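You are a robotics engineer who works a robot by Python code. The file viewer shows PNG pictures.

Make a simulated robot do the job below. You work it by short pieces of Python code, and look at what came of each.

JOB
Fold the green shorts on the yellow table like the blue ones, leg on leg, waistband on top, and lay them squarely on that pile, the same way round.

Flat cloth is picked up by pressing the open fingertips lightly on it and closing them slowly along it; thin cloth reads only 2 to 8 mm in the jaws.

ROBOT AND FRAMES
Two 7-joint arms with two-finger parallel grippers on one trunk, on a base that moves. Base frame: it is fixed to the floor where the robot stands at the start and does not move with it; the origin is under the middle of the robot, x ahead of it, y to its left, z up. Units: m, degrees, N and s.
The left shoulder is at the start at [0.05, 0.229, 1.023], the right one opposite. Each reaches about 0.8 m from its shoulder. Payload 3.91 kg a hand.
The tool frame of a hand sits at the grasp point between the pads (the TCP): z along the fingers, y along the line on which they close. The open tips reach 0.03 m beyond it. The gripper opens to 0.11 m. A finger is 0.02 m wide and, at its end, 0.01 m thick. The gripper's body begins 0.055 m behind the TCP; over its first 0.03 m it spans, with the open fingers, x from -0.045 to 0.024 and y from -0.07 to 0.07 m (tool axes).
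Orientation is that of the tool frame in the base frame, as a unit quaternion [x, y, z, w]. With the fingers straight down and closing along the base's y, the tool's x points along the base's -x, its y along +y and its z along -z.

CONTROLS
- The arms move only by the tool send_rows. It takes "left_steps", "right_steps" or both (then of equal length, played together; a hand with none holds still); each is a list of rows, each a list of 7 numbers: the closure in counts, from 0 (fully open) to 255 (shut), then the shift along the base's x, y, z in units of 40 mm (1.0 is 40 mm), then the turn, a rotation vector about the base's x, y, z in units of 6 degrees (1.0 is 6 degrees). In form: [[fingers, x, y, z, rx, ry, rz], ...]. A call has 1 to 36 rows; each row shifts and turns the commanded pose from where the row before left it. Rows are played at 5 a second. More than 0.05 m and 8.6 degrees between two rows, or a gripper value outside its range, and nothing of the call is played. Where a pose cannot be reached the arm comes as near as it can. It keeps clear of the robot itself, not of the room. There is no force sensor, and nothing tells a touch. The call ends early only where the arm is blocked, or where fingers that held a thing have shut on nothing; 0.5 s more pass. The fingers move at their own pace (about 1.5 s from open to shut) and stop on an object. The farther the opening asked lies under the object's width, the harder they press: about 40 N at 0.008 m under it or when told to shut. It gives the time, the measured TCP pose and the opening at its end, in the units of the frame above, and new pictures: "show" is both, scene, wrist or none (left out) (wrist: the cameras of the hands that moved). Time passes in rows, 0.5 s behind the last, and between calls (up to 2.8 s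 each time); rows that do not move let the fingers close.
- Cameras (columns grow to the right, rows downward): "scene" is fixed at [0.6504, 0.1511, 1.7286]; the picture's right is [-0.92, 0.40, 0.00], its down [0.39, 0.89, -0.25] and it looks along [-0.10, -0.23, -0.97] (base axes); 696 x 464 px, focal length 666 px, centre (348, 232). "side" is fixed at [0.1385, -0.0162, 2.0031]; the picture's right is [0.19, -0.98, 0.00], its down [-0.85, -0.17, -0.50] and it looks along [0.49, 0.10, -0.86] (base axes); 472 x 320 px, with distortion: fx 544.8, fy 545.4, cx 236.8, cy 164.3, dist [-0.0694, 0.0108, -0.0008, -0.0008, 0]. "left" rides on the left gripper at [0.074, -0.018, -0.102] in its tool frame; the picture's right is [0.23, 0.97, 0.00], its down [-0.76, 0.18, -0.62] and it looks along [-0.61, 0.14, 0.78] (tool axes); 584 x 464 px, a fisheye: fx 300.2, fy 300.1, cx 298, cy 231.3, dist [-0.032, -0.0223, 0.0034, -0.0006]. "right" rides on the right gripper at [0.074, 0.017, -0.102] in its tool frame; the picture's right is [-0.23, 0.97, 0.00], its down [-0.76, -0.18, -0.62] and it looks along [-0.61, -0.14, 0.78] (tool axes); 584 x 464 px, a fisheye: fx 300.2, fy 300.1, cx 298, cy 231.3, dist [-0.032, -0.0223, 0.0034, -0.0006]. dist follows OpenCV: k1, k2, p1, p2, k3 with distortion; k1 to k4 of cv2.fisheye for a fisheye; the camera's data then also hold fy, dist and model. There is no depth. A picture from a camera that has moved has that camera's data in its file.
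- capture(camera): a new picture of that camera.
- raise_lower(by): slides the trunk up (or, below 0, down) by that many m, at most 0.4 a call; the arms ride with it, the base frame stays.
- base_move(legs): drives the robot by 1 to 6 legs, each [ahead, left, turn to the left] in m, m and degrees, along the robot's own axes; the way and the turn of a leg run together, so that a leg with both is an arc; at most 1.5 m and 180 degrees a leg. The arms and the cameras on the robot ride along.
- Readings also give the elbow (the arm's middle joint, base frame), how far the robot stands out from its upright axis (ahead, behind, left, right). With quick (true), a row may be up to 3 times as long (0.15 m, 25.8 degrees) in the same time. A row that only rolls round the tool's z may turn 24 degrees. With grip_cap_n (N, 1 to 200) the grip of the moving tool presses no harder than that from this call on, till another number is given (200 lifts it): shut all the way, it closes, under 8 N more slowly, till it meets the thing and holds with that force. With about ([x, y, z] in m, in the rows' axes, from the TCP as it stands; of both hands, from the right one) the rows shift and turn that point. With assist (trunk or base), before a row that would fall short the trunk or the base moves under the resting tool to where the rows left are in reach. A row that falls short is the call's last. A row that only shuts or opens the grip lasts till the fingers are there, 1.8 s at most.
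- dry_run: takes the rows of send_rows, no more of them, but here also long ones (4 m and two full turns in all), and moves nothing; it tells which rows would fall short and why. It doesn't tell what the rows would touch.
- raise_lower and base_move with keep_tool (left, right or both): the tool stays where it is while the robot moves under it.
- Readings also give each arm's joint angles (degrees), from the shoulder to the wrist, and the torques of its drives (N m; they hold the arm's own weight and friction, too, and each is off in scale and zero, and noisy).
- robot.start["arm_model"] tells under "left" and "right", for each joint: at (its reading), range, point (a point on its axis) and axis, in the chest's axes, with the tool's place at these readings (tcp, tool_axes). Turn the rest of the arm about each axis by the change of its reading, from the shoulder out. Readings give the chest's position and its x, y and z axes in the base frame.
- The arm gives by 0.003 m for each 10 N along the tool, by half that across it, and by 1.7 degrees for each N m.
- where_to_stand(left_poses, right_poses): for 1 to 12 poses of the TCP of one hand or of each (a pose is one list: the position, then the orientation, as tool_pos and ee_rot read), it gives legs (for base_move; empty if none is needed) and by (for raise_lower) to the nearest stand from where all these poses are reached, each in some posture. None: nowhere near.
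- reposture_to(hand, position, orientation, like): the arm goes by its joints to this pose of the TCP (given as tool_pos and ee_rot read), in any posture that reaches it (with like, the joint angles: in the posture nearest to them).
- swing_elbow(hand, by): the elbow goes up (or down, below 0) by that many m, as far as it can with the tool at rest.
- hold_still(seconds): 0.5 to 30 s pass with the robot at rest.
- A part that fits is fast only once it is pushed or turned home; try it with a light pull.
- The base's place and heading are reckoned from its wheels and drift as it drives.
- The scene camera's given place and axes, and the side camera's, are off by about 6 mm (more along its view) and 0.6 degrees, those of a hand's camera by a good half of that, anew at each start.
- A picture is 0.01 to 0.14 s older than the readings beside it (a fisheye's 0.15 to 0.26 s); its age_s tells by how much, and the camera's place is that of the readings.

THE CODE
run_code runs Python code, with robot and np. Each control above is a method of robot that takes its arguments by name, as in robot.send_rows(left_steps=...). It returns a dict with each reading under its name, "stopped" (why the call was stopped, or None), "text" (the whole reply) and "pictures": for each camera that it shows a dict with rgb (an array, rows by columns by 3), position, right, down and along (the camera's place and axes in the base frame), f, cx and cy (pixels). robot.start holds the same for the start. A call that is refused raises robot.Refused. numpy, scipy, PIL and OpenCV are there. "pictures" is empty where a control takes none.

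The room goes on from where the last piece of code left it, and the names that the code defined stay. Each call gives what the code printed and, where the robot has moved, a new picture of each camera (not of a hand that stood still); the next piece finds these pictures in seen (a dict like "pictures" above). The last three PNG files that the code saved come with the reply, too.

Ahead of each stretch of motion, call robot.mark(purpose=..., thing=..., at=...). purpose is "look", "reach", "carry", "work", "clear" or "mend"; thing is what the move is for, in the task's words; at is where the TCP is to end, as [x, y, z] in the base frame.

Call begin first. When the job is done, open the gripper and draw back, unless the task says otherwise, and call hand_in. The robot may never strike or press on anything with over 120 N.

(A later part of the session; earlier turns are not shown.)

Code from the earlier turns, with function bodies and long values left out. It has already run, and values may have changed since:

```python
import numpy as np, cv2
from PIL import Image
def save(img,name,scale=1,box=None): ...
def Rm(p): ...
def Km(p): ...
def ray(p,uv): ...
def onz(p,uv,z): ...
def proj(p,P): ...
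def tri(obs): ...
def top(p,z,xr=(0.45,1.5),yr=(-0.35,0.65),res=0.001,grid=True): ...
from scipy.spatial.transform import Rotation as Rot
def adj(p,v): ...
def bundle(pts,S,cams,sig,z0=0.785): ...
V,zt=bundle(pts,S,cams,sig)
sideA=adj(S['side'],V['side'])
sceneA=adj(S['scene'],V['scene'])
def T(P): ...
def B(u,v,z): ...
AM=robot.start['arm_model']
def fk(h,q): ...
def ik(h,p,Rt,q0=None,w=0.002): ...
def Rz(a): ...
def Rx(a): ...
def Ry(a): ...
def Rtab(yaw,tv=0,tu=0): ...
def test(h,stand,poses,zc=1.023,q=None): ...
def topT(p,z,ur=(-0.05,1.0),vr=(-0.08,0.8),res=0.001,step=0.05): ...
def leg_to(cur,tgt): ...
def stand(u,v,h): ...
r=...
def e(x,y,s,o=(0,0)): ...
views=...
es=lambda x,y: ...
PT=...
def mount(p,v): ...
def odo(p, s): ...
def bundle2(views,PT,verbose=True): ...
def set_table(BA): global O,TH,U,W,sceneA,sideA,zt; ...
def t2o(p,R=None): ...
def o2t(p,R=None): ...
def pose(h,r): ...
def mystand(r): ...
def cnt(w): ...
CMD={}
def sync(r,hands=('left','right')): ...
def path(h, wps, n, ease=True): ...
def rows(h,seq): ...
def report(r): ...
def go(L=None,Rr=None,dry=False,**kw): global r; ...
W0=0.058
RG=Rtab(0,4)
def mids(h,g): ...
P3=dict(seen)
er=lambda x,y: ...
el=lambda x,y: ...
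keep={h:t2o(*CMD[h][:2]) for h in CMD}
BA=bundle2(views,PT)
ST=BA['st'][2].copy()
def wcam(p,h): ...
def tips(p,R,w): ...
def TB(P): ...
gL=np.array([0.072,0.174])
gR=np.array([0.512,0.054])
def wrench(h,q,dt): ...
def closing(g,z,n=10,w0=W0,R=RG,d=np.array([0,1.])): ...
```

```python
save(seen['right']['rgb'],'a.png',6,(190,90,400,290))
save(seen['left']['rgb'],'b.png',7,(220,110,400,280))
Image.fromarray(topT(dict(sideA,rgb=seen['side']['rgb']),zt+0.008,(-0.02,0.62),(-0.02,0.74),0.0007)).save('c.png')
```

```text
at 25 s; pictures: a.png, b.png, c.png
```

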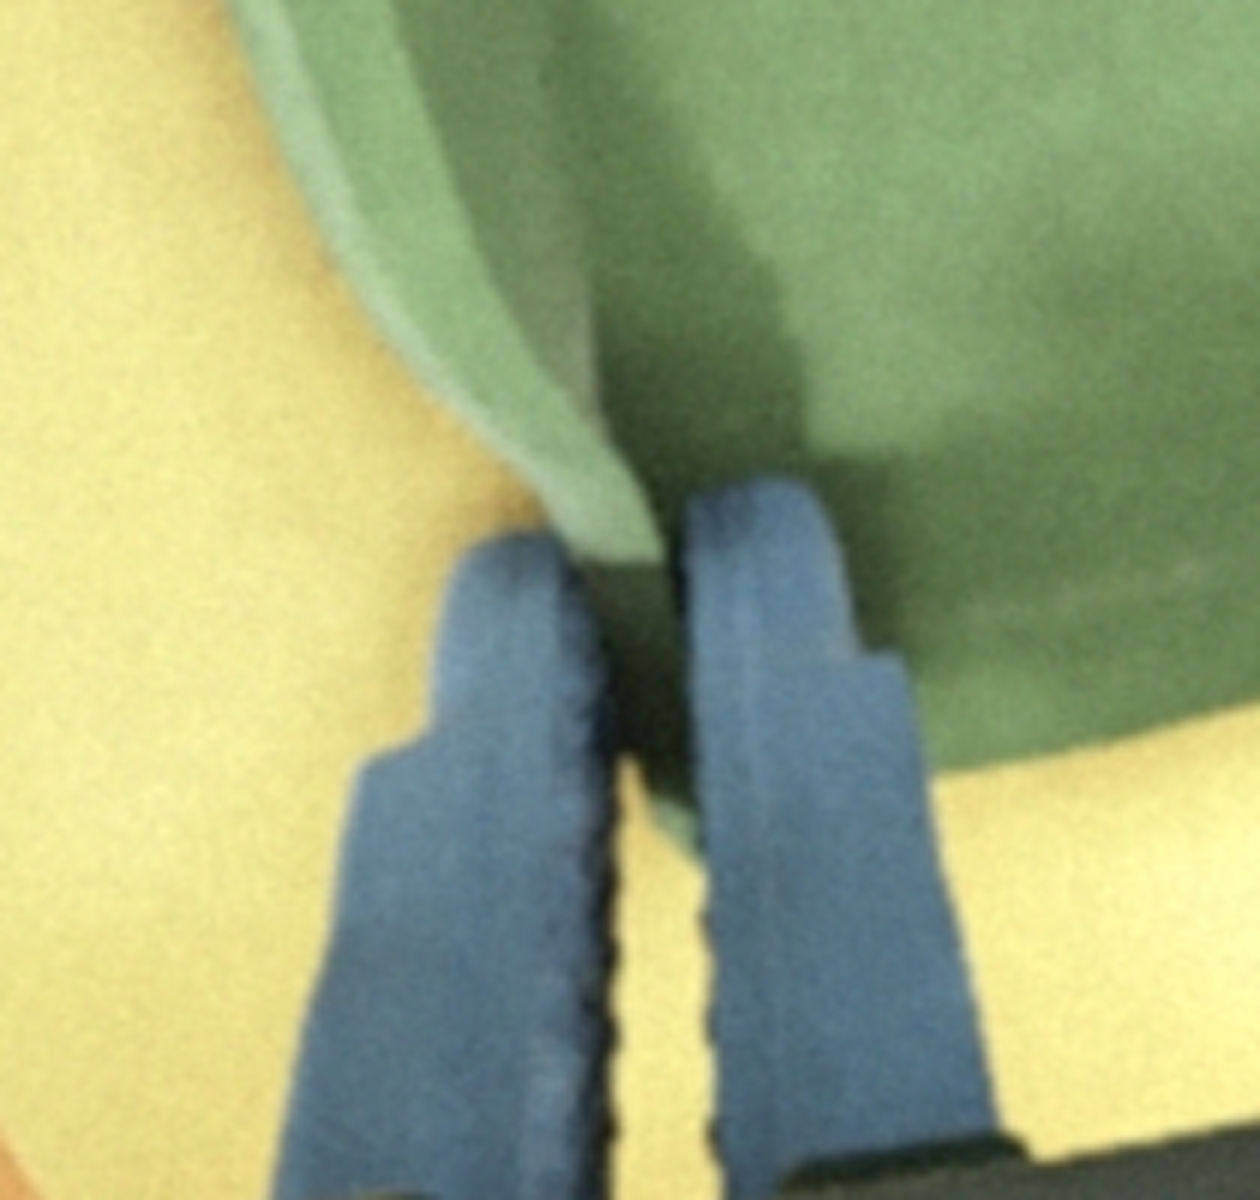

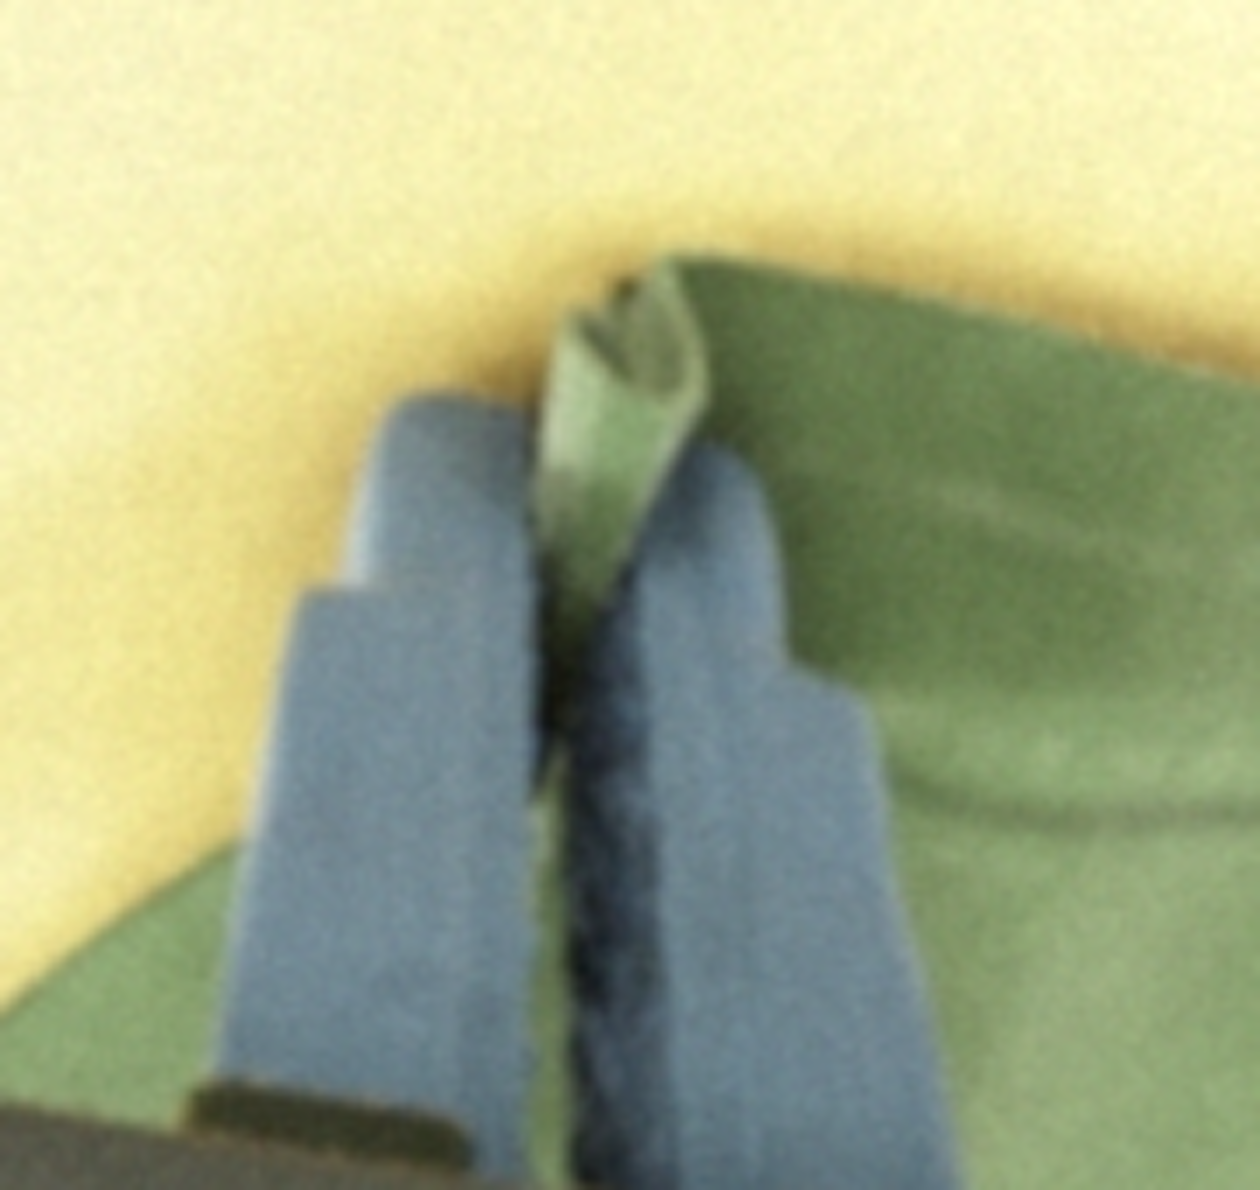

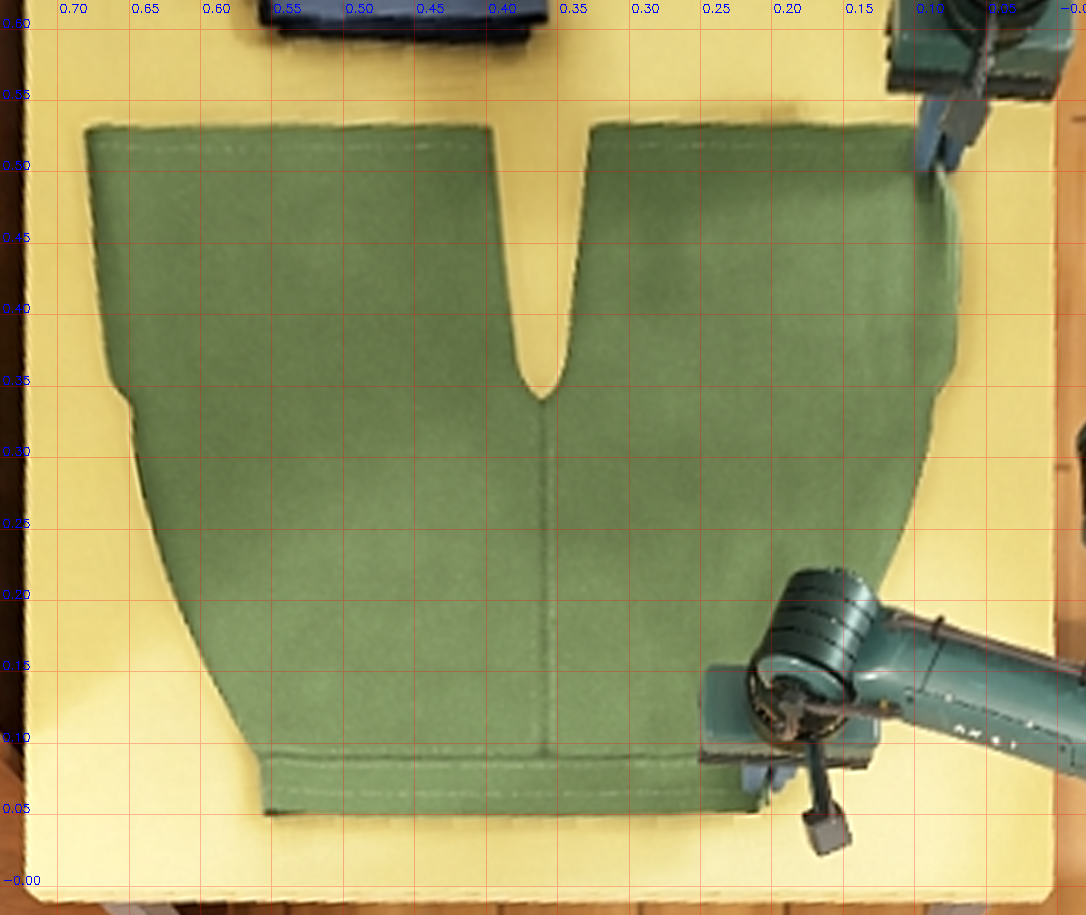

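```python
ZT=0.800
def tcp(tip,R): return np.array(tip,float)-R@[0,0,0.03]
def wp(s,tip,R,w): return (s,tcp(tip,R),R,w)
La=path('left',[wp(0.3,(0.072,0.207,ZT+0.035),Rtab(0,7),0),wp(0.65,(0.072,0.222,ZT+0.072),Rtab(0,11),0),wp(1,(0.072,0.245,ZT+0.102),Rtab(0,15),0)],14)
Ra=path('right',[wp(0.3,(0.511,0.098,ZT+0.075),Rtab(0,7),0),wp(0.65,(0.510,0.15,ZT+0.16),Rtab(0,11),0),wp(1,(0.509,0.235,ZT+0.222),Rtab(0,15),0)],14)
d=go(La,Ra,dry=True)
if 'every row' in d['text']:
    robot.mark(purpose='work',thing='green shorts',at=t2o(tcp((0.511,0.636,ZT+0.015),Rtab(0,27))).tolist())
    go(La,Ra)
```

```text
left_steps max step 0.010 m 1.0 deg
right_steps max step 0.025 m 1.0 deg
every row is in reach
t 28.0 stopped stopped in row 11 (right hand): the held thing left the tool; the commanded pose is now the measured one {"left joints allow a turn about the tool's z of": [100.0, -250.0], "right joints allow a turn about the tool's z of": [220.0, -140.0], 'stopped in row 11 (right hand)': 'the held thing left the tool; the commanded pose is now the measured one'}
left [0.0719 0.2242 0.9143] dev mm [ -0.1 -13.  -16.7] deg 2.6 w 0.0054 elb [-0.02 -0.1   1.12] 
   q [111.0, 29.5, -115.3, 64.0, 108.1, -74.0, -68.0] tq [18.76, 0.03, 4.06, -3.57, -0.16, -0.09, 0.07]
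right [0.5097 0.1729 1.0164] dev mm [  0.7 -54.3 -34.6] deg 2.6 w 0.0 elb [ 0.75 -0.05  1.18] 
   q [130.3, 36.5, -115.1, 90.4, -68.9, 84.2, -34.5] tq [14.35, -1.61, 5.61, -2.24, -0.15, -0.41, 0.11]
stand [ 0.386 -0.36  98.106] chest z 1.0236
at 28 s; pictures: scene, right, left, side
```

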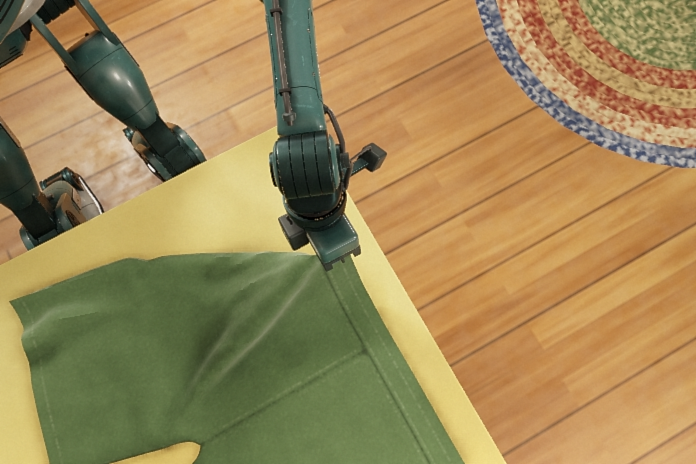

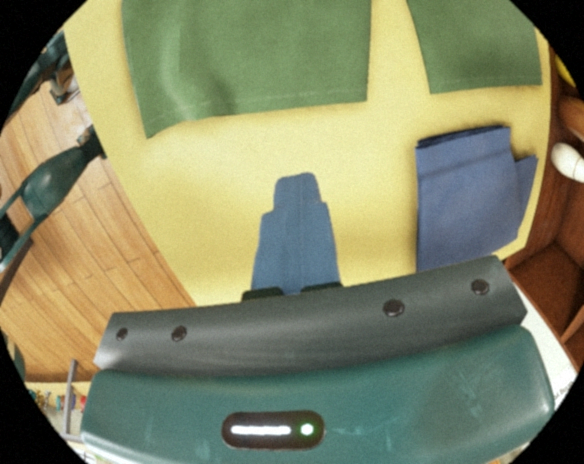

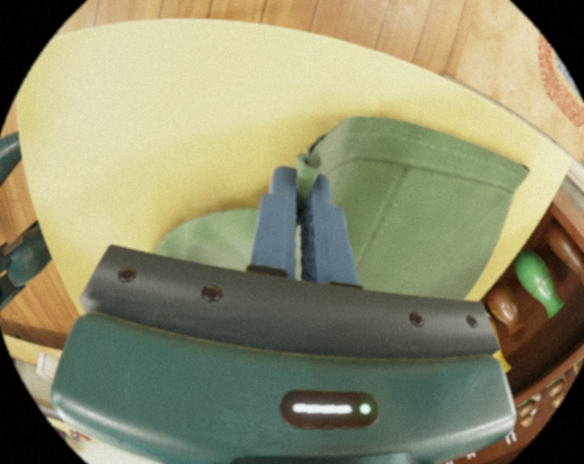

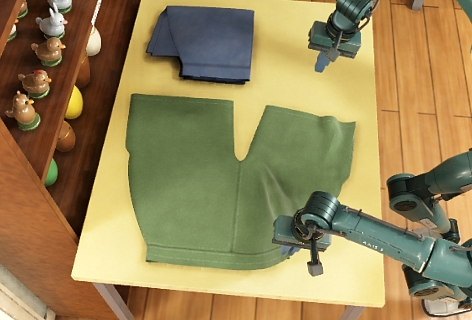

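```python
sync(r);P4=dict(seen)
Image.fromarray(topT(dict(sideA,rgb=seen['side']['rgb']),ZT+0.005,(-0.02,0.62),(-0.02,0.74),0.0007)).save('a.png')
Image.fromarray(topT(dict(sceneA,rgb=seen['scene']['rgb']),ZT+0.005,(-0.02,0.62),(-0.02,0.5),0.0006)).save('b.png')
save(seen['right']['rgb'],'c.png',3,(80,0,584,300))
```

```text
at 28 s; pictures: a.png, b.png, c.png
```

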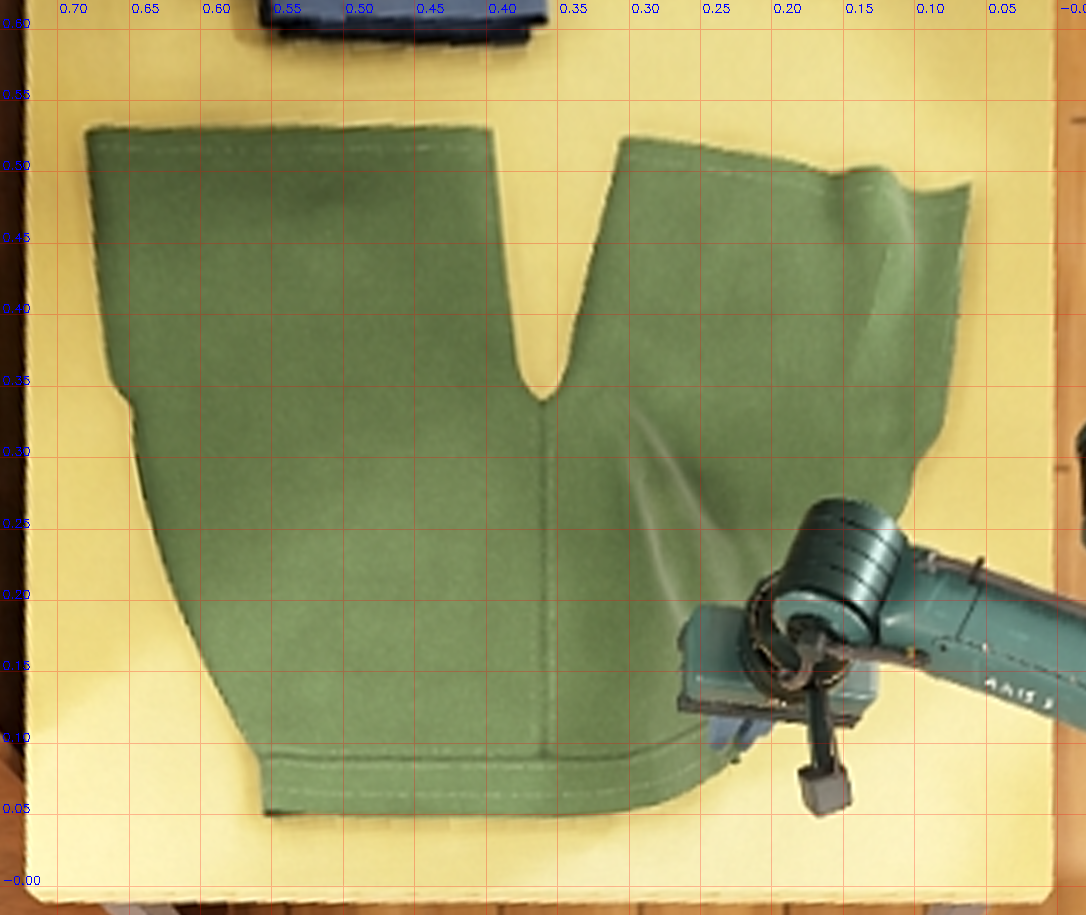

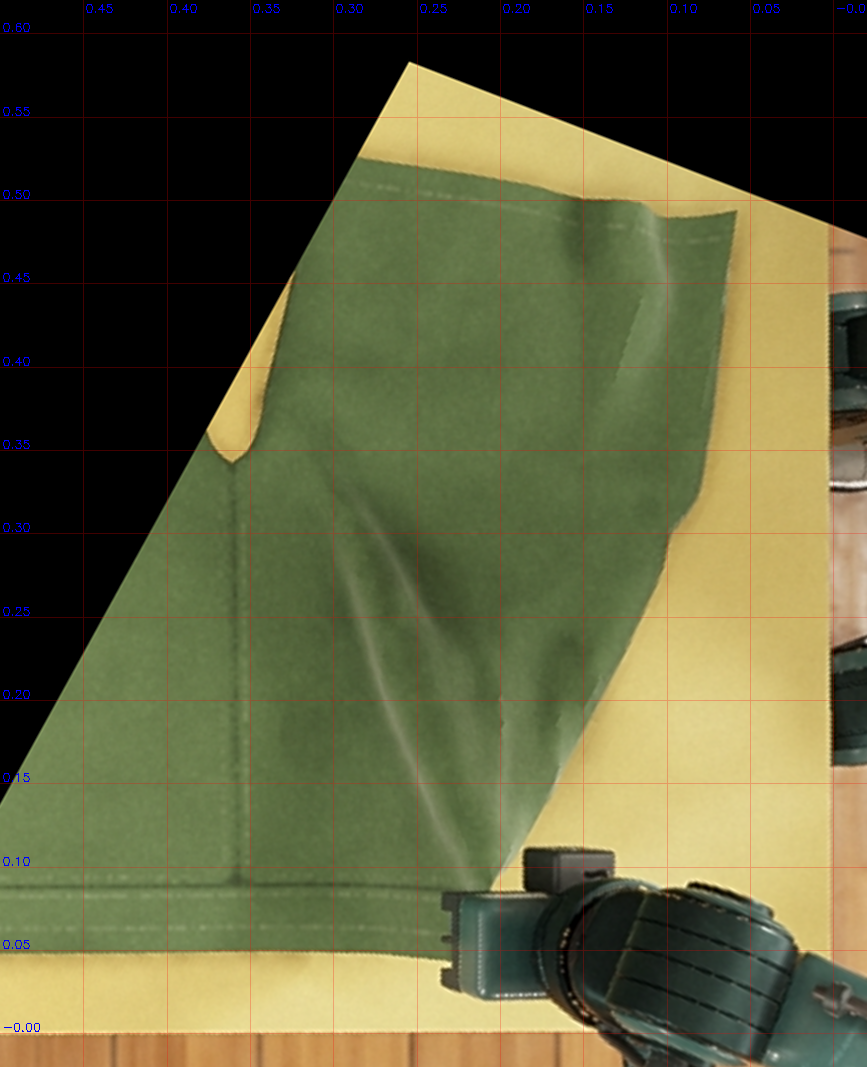

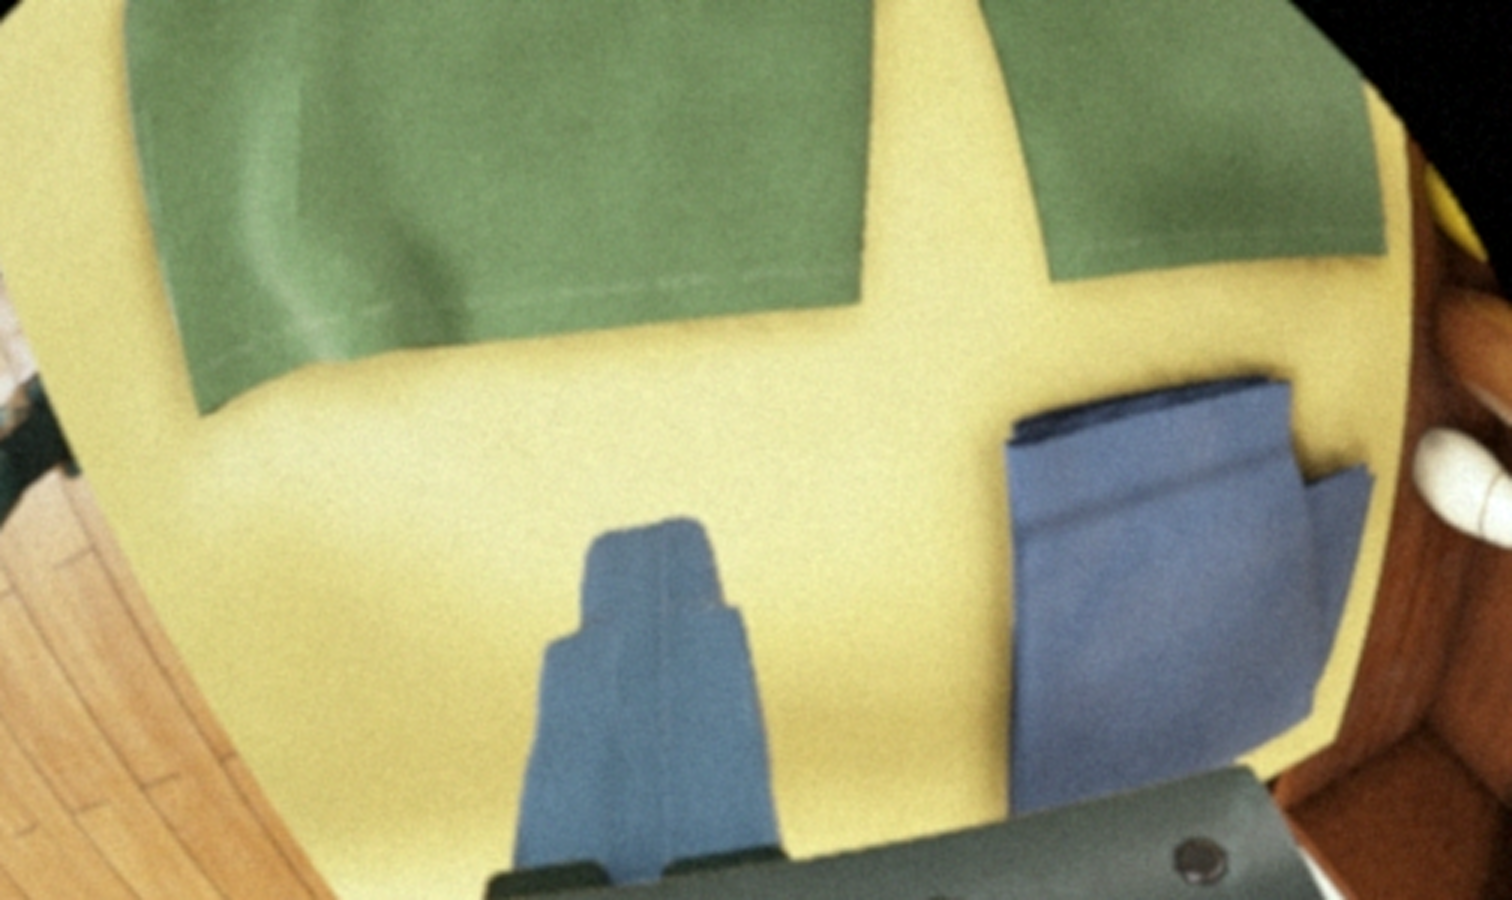

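```python
W1=0.072;RG1=Rtab(0,2.5);tipR=np.array([0.466,0.083])
robot.mark(purpose='mend',thing='green shorts',at=t2o(tcp(np.r_[tipR,0.802],RG1)).tolist())
Ra=path('right',[wp(0.6,np.r_[tipR+[0.004,0.01],0.89],Rtab(0,4),W1),wp(1,np.r_[tipR,0.835],RG1,W1)],10)
go(None,Ra)
def overlay(h,pts,name,sc=2.5):
    c=wcam(seen[h],h);im=cv2.resize(seen[h]['rgb'],None,fx=sc,fy=sc,interpolation=cv2.INTER_CUBIC)
    for x in proj(c,TB(pts)):cv2.circle(im,tuple((x*sc).astype(int)),3,(255,0,255),-1)
    Image.fromarray(im).save(name)
```

```text
t 30.8 stopped None {"right joints allow a turn about the tool's z of": [200.0, -160.0]}
left [0.072  0.2244 0.914 ] dev mm [ 0.   0.2 -0.3] deg 0.1 w 0.0054 elb [-0.02 -0.1   1.12] 
   q [110.9, 29.5, -115.2, 64.0, 108.1, -74.0, -68.0] tq [19.28, 0.32, 4.01, -3.34, -0.22, 0.0, 0.09]
right [0.4656 0.0818 0.8647] dev mm [-0.4  0.1 -0.3] deg 0.1 w 0.0717 elb [ 0.74 -0.02  1.14] 
   q [119.1, 35.3, -119.7, 110.6, -73.7, 70.9, -14.9] tq [13.5, -0.69, 5.81, -1.14, 0.01, -0.28, 0.1]
stand [ 0.386 -0.36  98.106] chest z 1.024
at 31 s; pictures: scene, right, side
```

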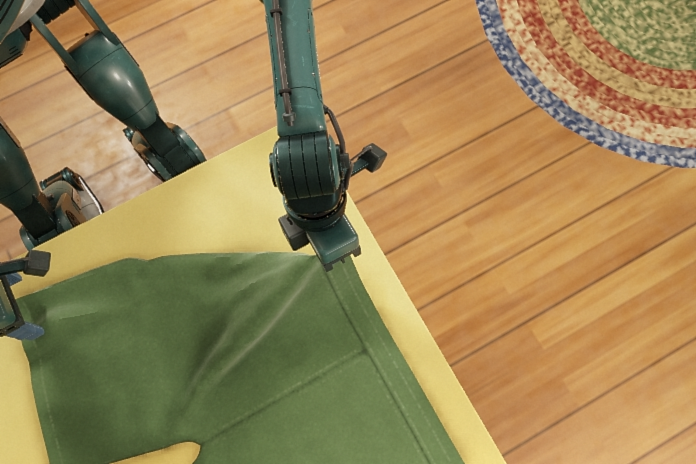

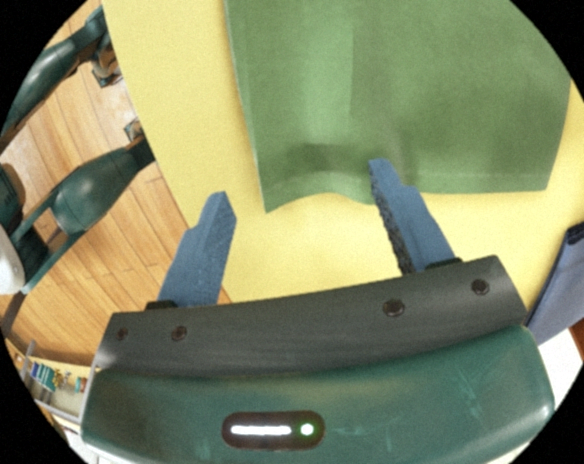

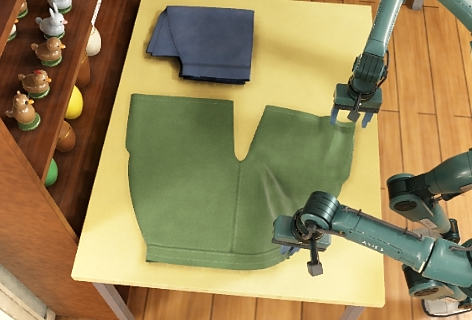

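```python
overlay('right',tips(tcp(np.r_[tipR+[0,0.0025],0.803],RG1),RG1,W1),'a.png')
```

```text
at 31 s; pictures: a.png
```

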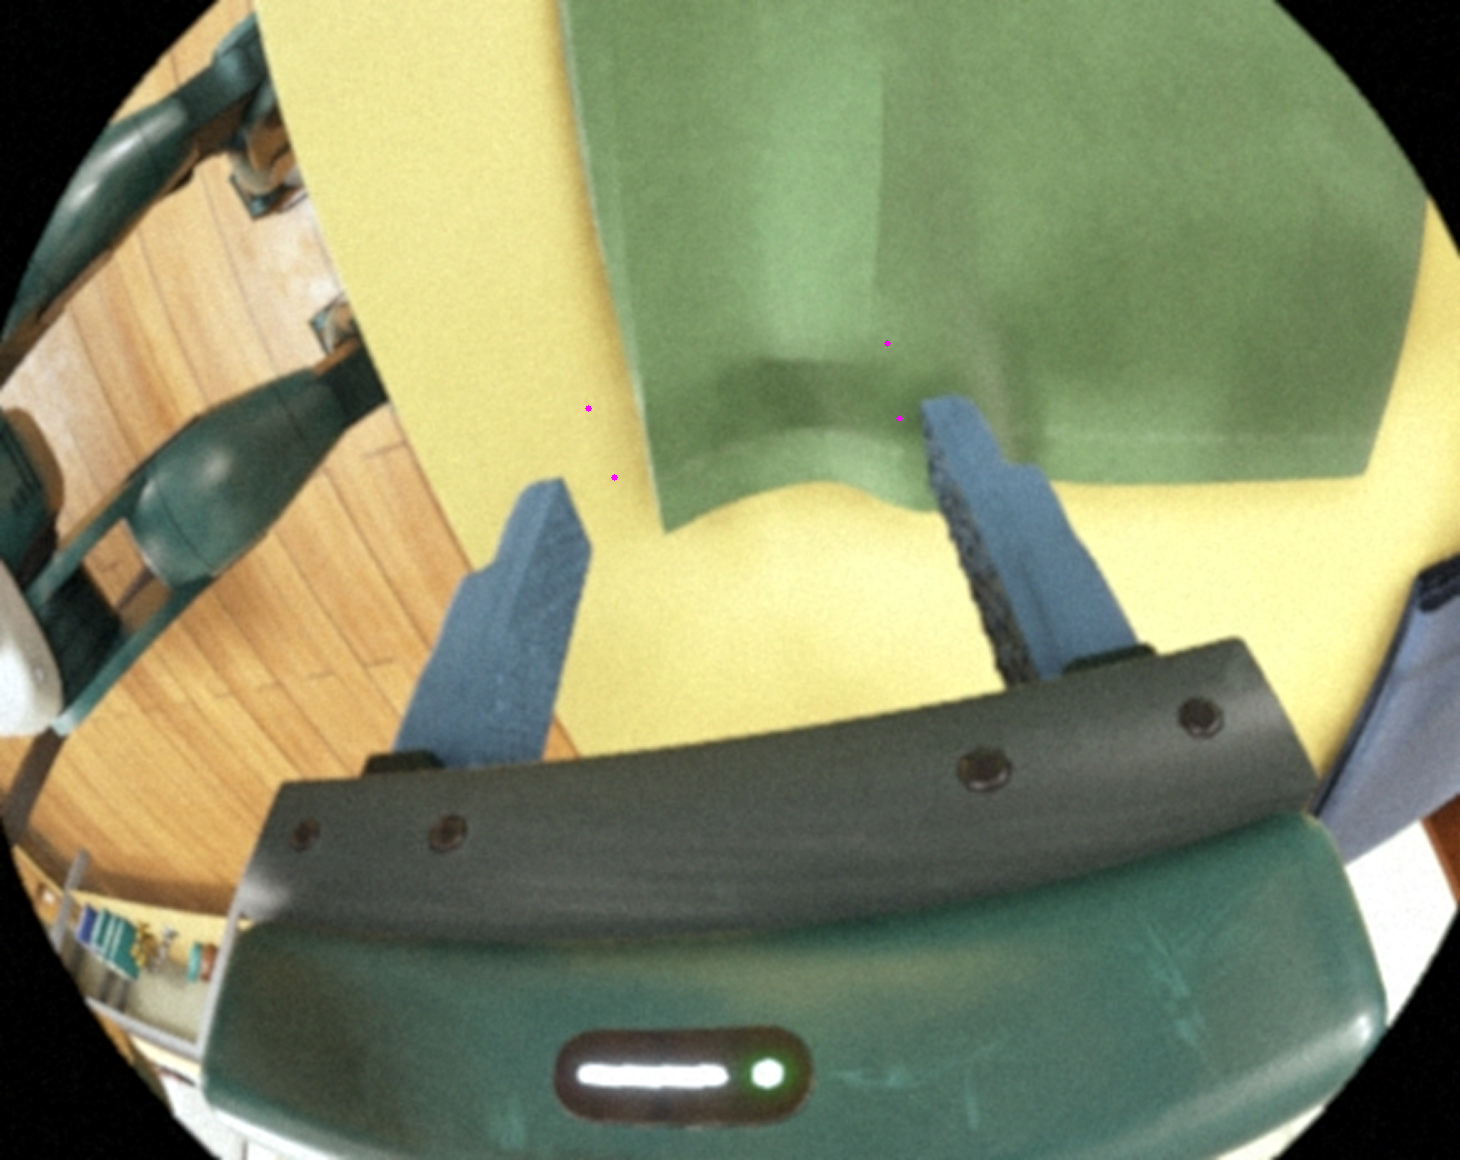

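```python
g=np.array([0.462,0.0835])
Ra=path('right',[(1,np.r_[g,0.8305],RG1,W1)],5)+closing(g,0.8305,12,W1,RG1)[1:]
go(None,Ra)
save(seen['right']['rgb'],'a.png',6,(190,90,400,290))
```

```text
t 39.2 stopped None {"right joints allow a turn about the tool's z of": [200.0, -150.0]}
left [0.072  0.2238 0.9145] dev mm [ 0.  -0.4  0.2] deg 0.0 w 0.0054 elb [-0.02 -0.1   1.12] 
   q [110.9, 29.5, -115.3, 64.0, 108.0, -73.9, -68.0] tq [19.35, 0.33, 3.95, -3.19, -0.23, 0.0, 0.12]
right [0.4618 0.1169 0.835 ] dev mm [-0.2  0.4  4.5] deg 0.2 w 0.0078 elb [ 0.72 -0.01  1.12] 
   q [113.9, 32.3, -121.1, 102.4, -75.6, 68.3, -19.6] tq [11.17, -0.79, 3.28, -1.36, -0.18, -0.28, 0.09]
stand [ 0.386 -0.36  98.106] chest z 1.0246
at 39 s; pictures: scene, right, side, a.png
```

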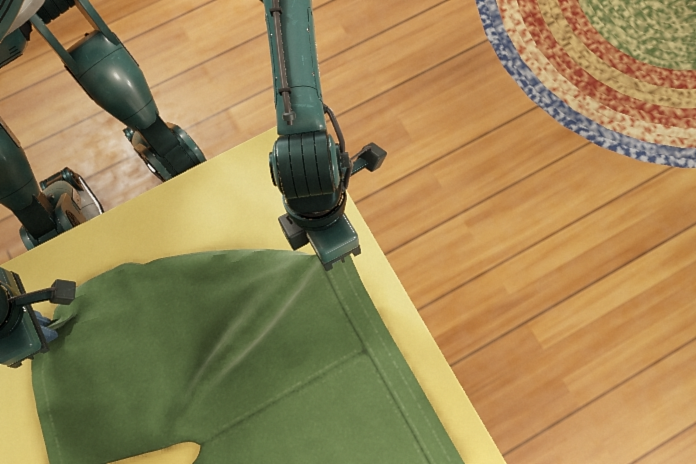

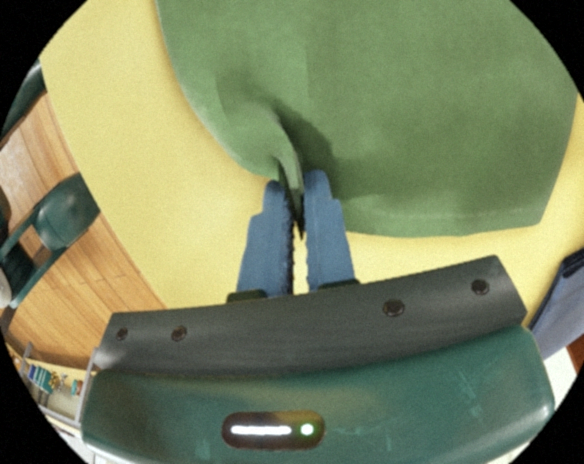

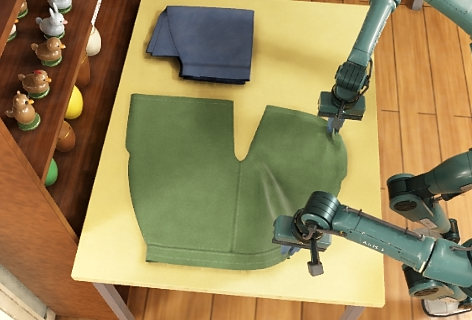

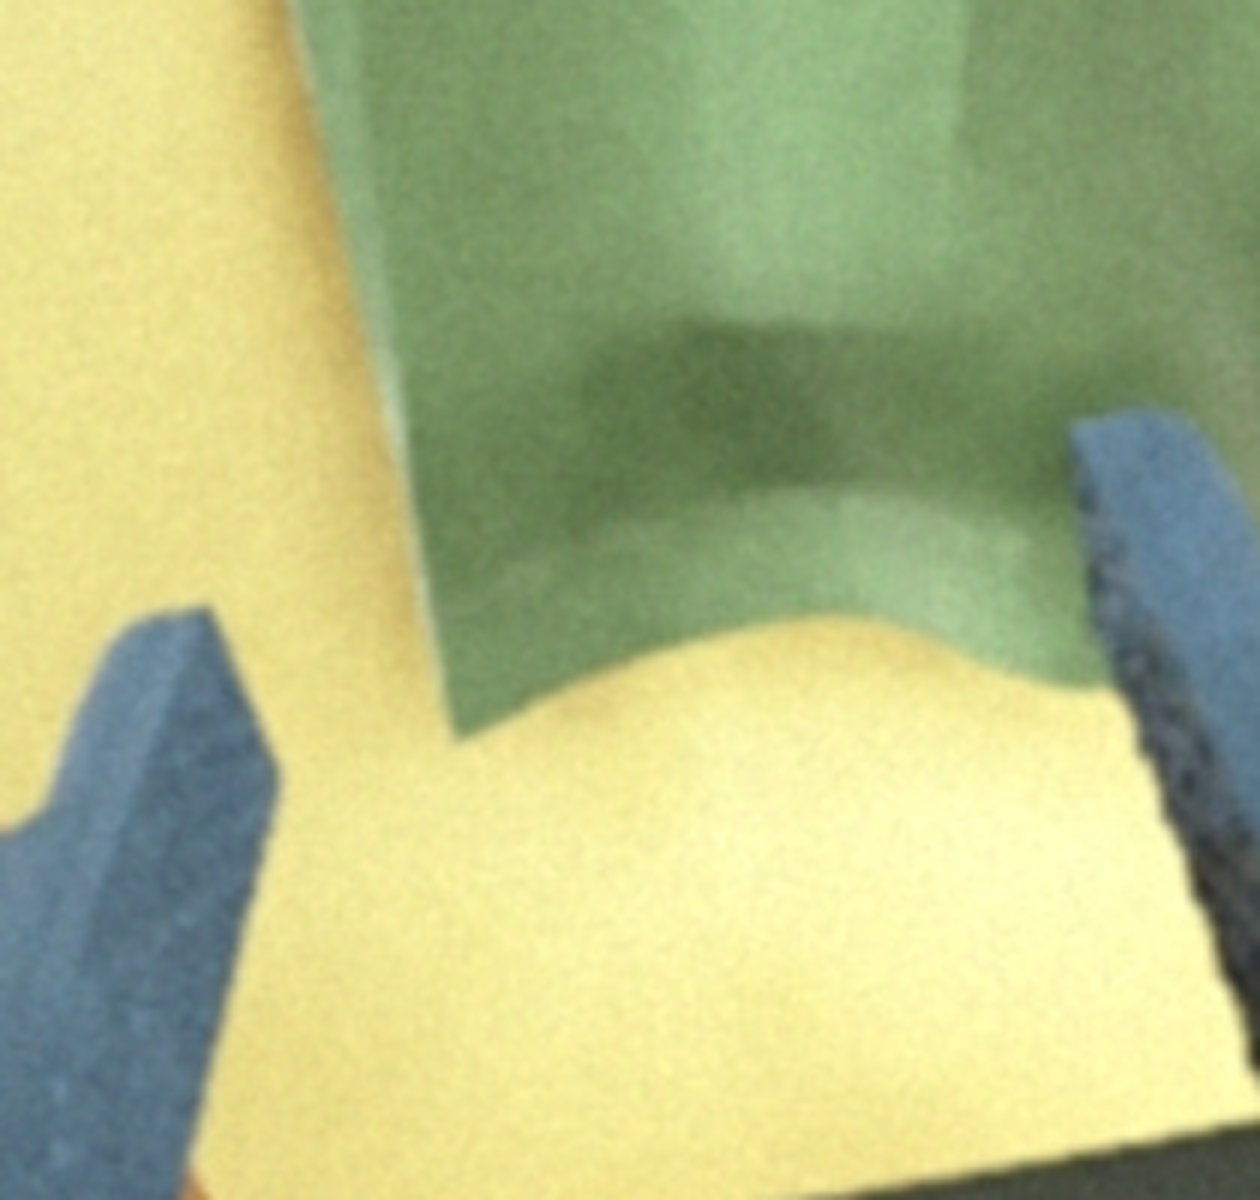

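```python
save(seen['right']['rgb'],'a.png',6,(190,70,400,270));save(seen['scene']['rgb'],'b.png',6,(0,240,180,400))
```

```text
at 39 s; pictures: a.png, b.png
```

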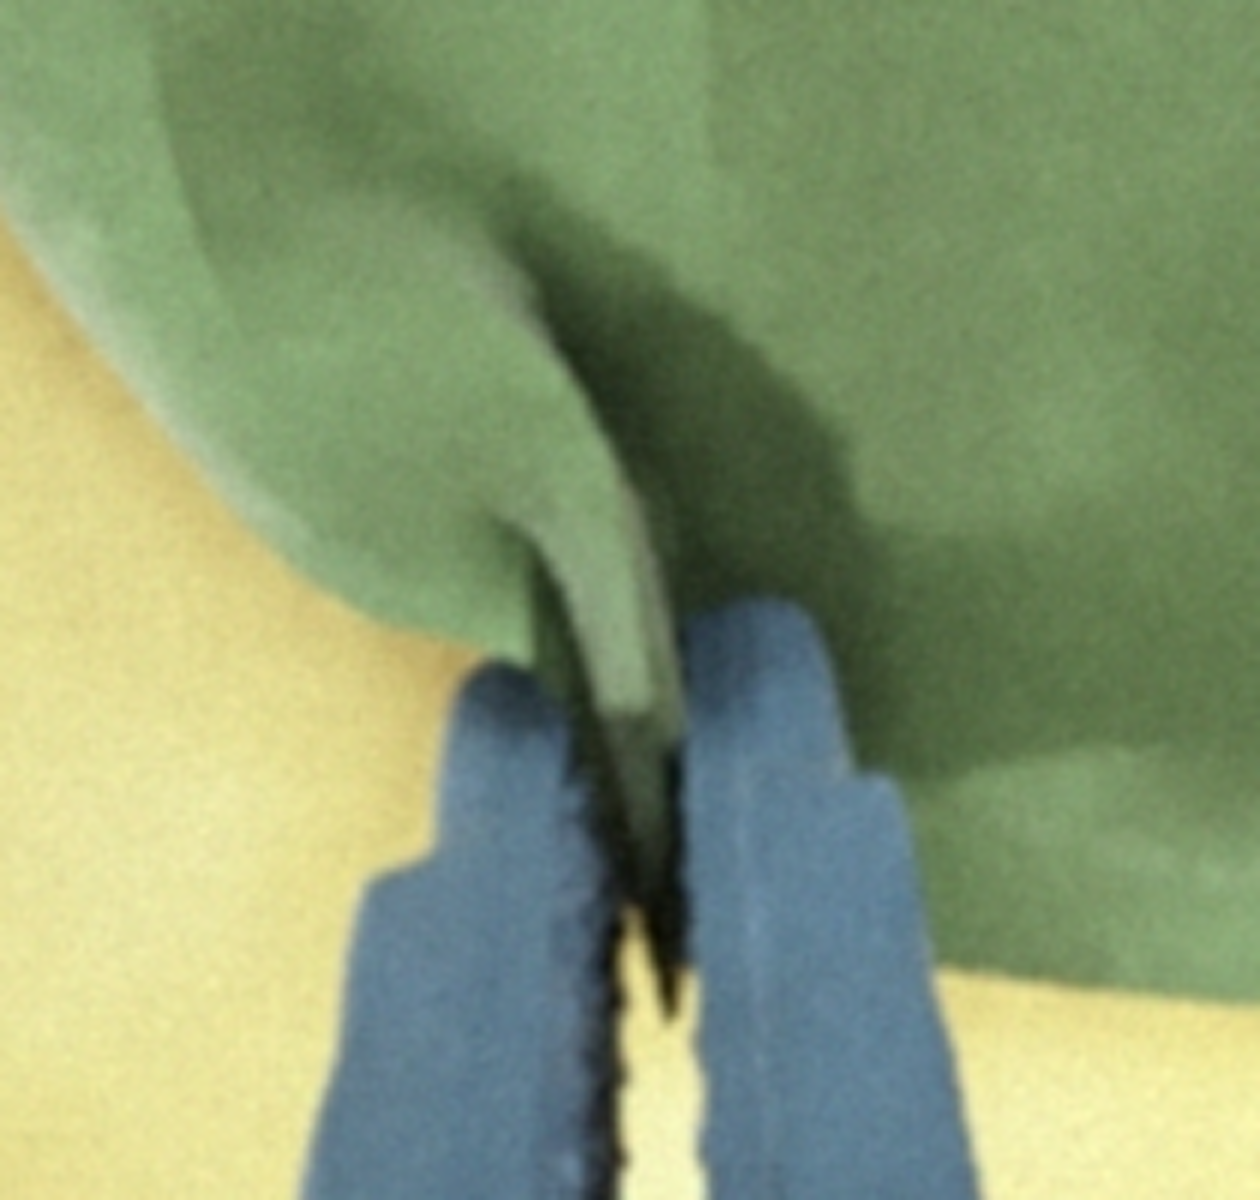

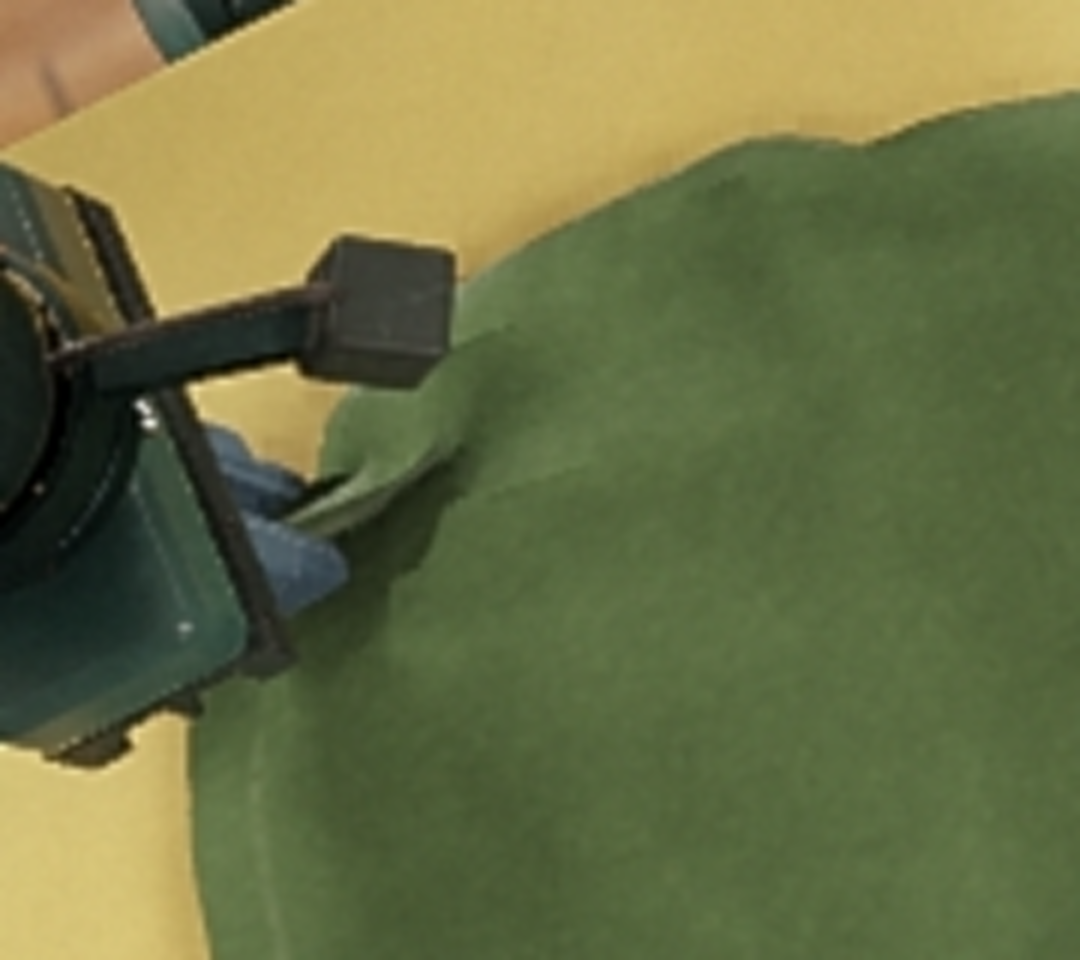

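```python
La=path('left',[wp(1,(0.074,0.245,ZT+0.102),Rtab(0,15),0)],14)
Ra=path('right',[wp(0.3,(0.468,0.128,ZT+0.07),Rtab(0,6),0),wp(0.65,(0.477,0.17,ZT+0.148),Rtab(0,11),0),wp(1,(0.484,0.238,ZT+0.208),Rtab(0,15),0)],14)
robot.mark(purpose='work',thing='green shorts',at=t2o(tcp((0.503,0.615,ZT+0.015),Rtab(0,25))).tolist())
go(La,Ra)
```

```text
t 42.4 stopped None {"left joints allow a turn about the tool's z of": [100.0, -250.0], "right joints allow a turn about the tool's z of": [220.0, -130.0]}
left [0.074  0.2377 0.9307] dev mm [-0.   0.5 -0.3] deg 0.4 w 0.0054 elb [-0.01 -0.1   1.12] 
   q [111.3, 28.0, -114.0, 61.1, 107.3, -74.0, -68.4] tq [19.55, 0.33, 3.84, -3.32, -0.24, 0.03, 0.06]
right [0.4843 0.2305 1.0369] dev mm [ 0.3  0.3 -0.1] deg 0.2 w 0.0048 elb [ 0.7  -0.03  1.18] 
   q [125.8, 27.2, -113.0, 72.7, -69.7, 85.0, -41.5] tq [16.22, -1.38, 5.42, -2.87, -0.25, -0.47, 0.05]
stand [ 0.386 -0.36  98.106] chest z 1.024
at 43 s; pictures: scene, right, left, side
```

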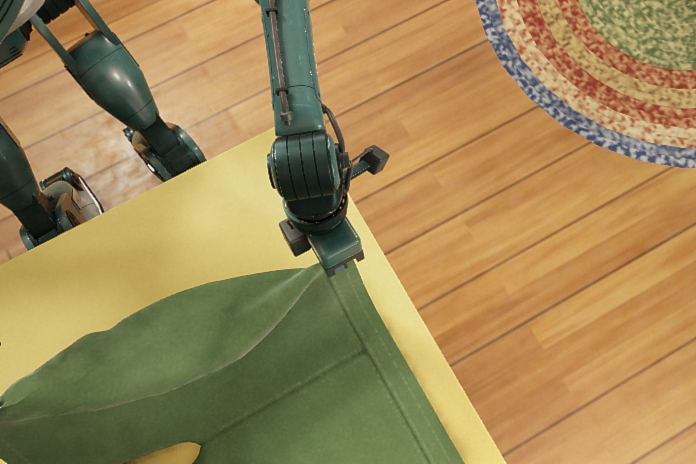

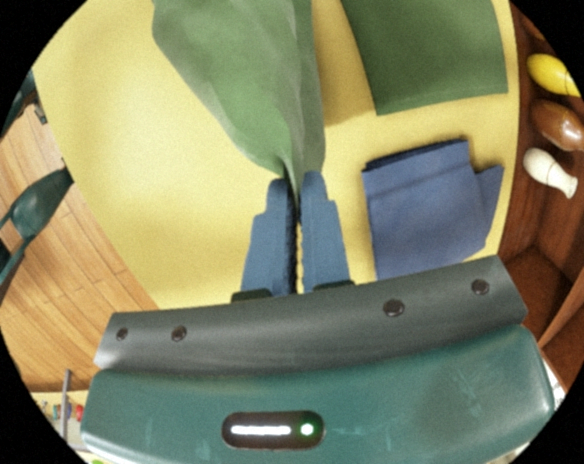

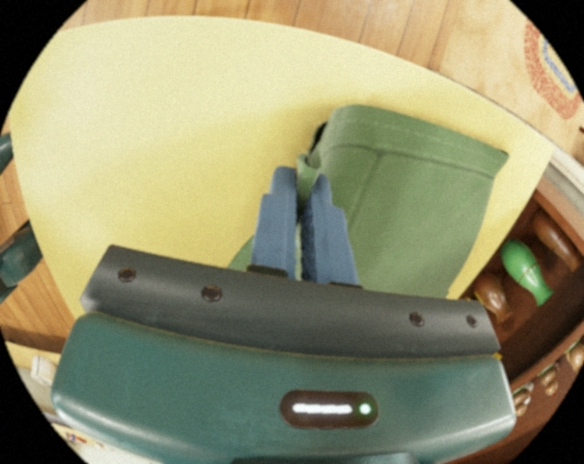

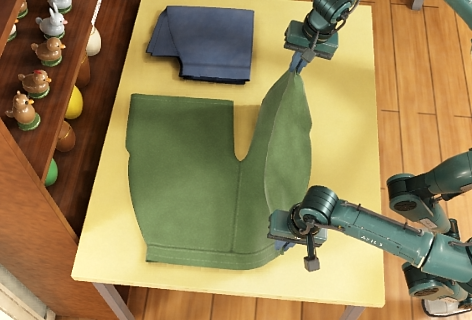

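```python
a=np.radians(90-mystand(r)[2]);s=0.22
r=robot.base_move(legs=[[float(s*np.cos(a)),float(s*np.sin(a)),0]]);sync(r);report(r)
```

```text
t 45.8 stopped None {}
left [0.0727 0.4562 0.9308] dev mm [0. 0. 0.] deg 0.0 w 0.0054 elb [-0.01  0.12  1.12] 
   q [111.3, 28.2, -113.9, 61.3, 107.3, -73.6, -68.4] tq [19.35, 0.15, 3.89, -3.69, -0.22, -0.02, 0.06]
right [0.483  0.4496 1.0367] dev mm [0. 0. 0.] deg 0.0 w 0.0048 elb [0.7  0.19 1.18] 
   q [125.9, 27.2, -113.0, 72.8, -69.7, 84.9, -41.5] tq [15.67, -0.89, 5.34, -2.86, -0.12, -0.3, 0.03]
stand [ 0.386 -0.143 98.306] chest z 1.024
at 46 s; pictures: scene, right, left, side
```

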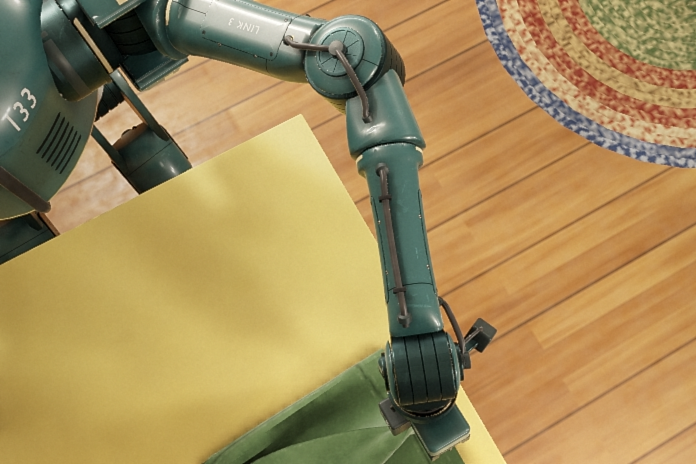

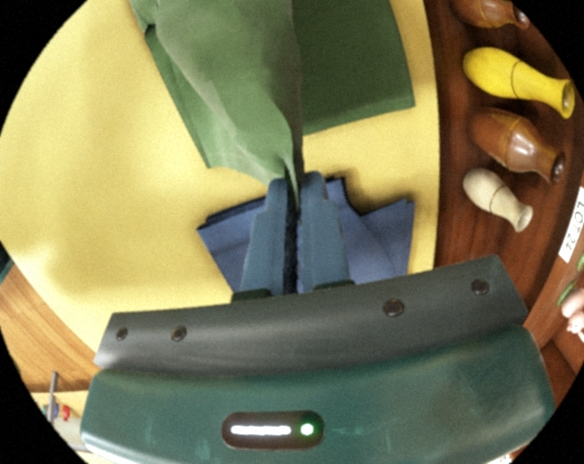

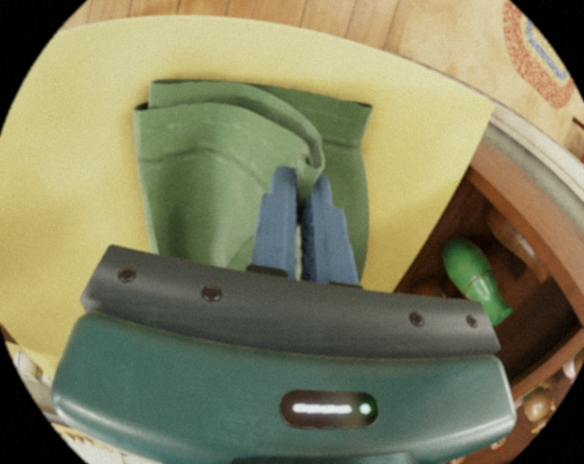

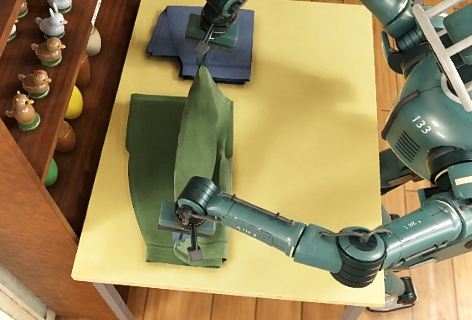

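```python
P5=dict(seen)
save(seen['side']['rgb'],'a.png',5,(100,30,290,290))
save(seen['left']['rgb'],'b.png',3,(40,10,540,300))
save(seen['right']['rgb'],'c.png',3,(80,0,540,310))
cl=wcam(seen['left'],'left');cr=wcam(seen['right'],'right')
print(T(onz(cl,[(495,101),(57,30)],zt)),T(onz(cl,[(374,104)],zt+0.01)))
print(T(onz(cr,[(415,105),(414,199)],zt+0.008)),T(onz(cr,[(197,228)],zt+0.022)))
```

```text
[[-0.01    0.7182  0.7957]
 [-0.0079  0.277   0.7957]] [[0.0421 0.5518 0.8057]]
[[0.528  0.6715 0.8037]
 [0.6802 0.6616 0.8037]] [[0.5948 0.3492 0.8177]]
at 46 s; pictures: a.png, b.png, c.png
```

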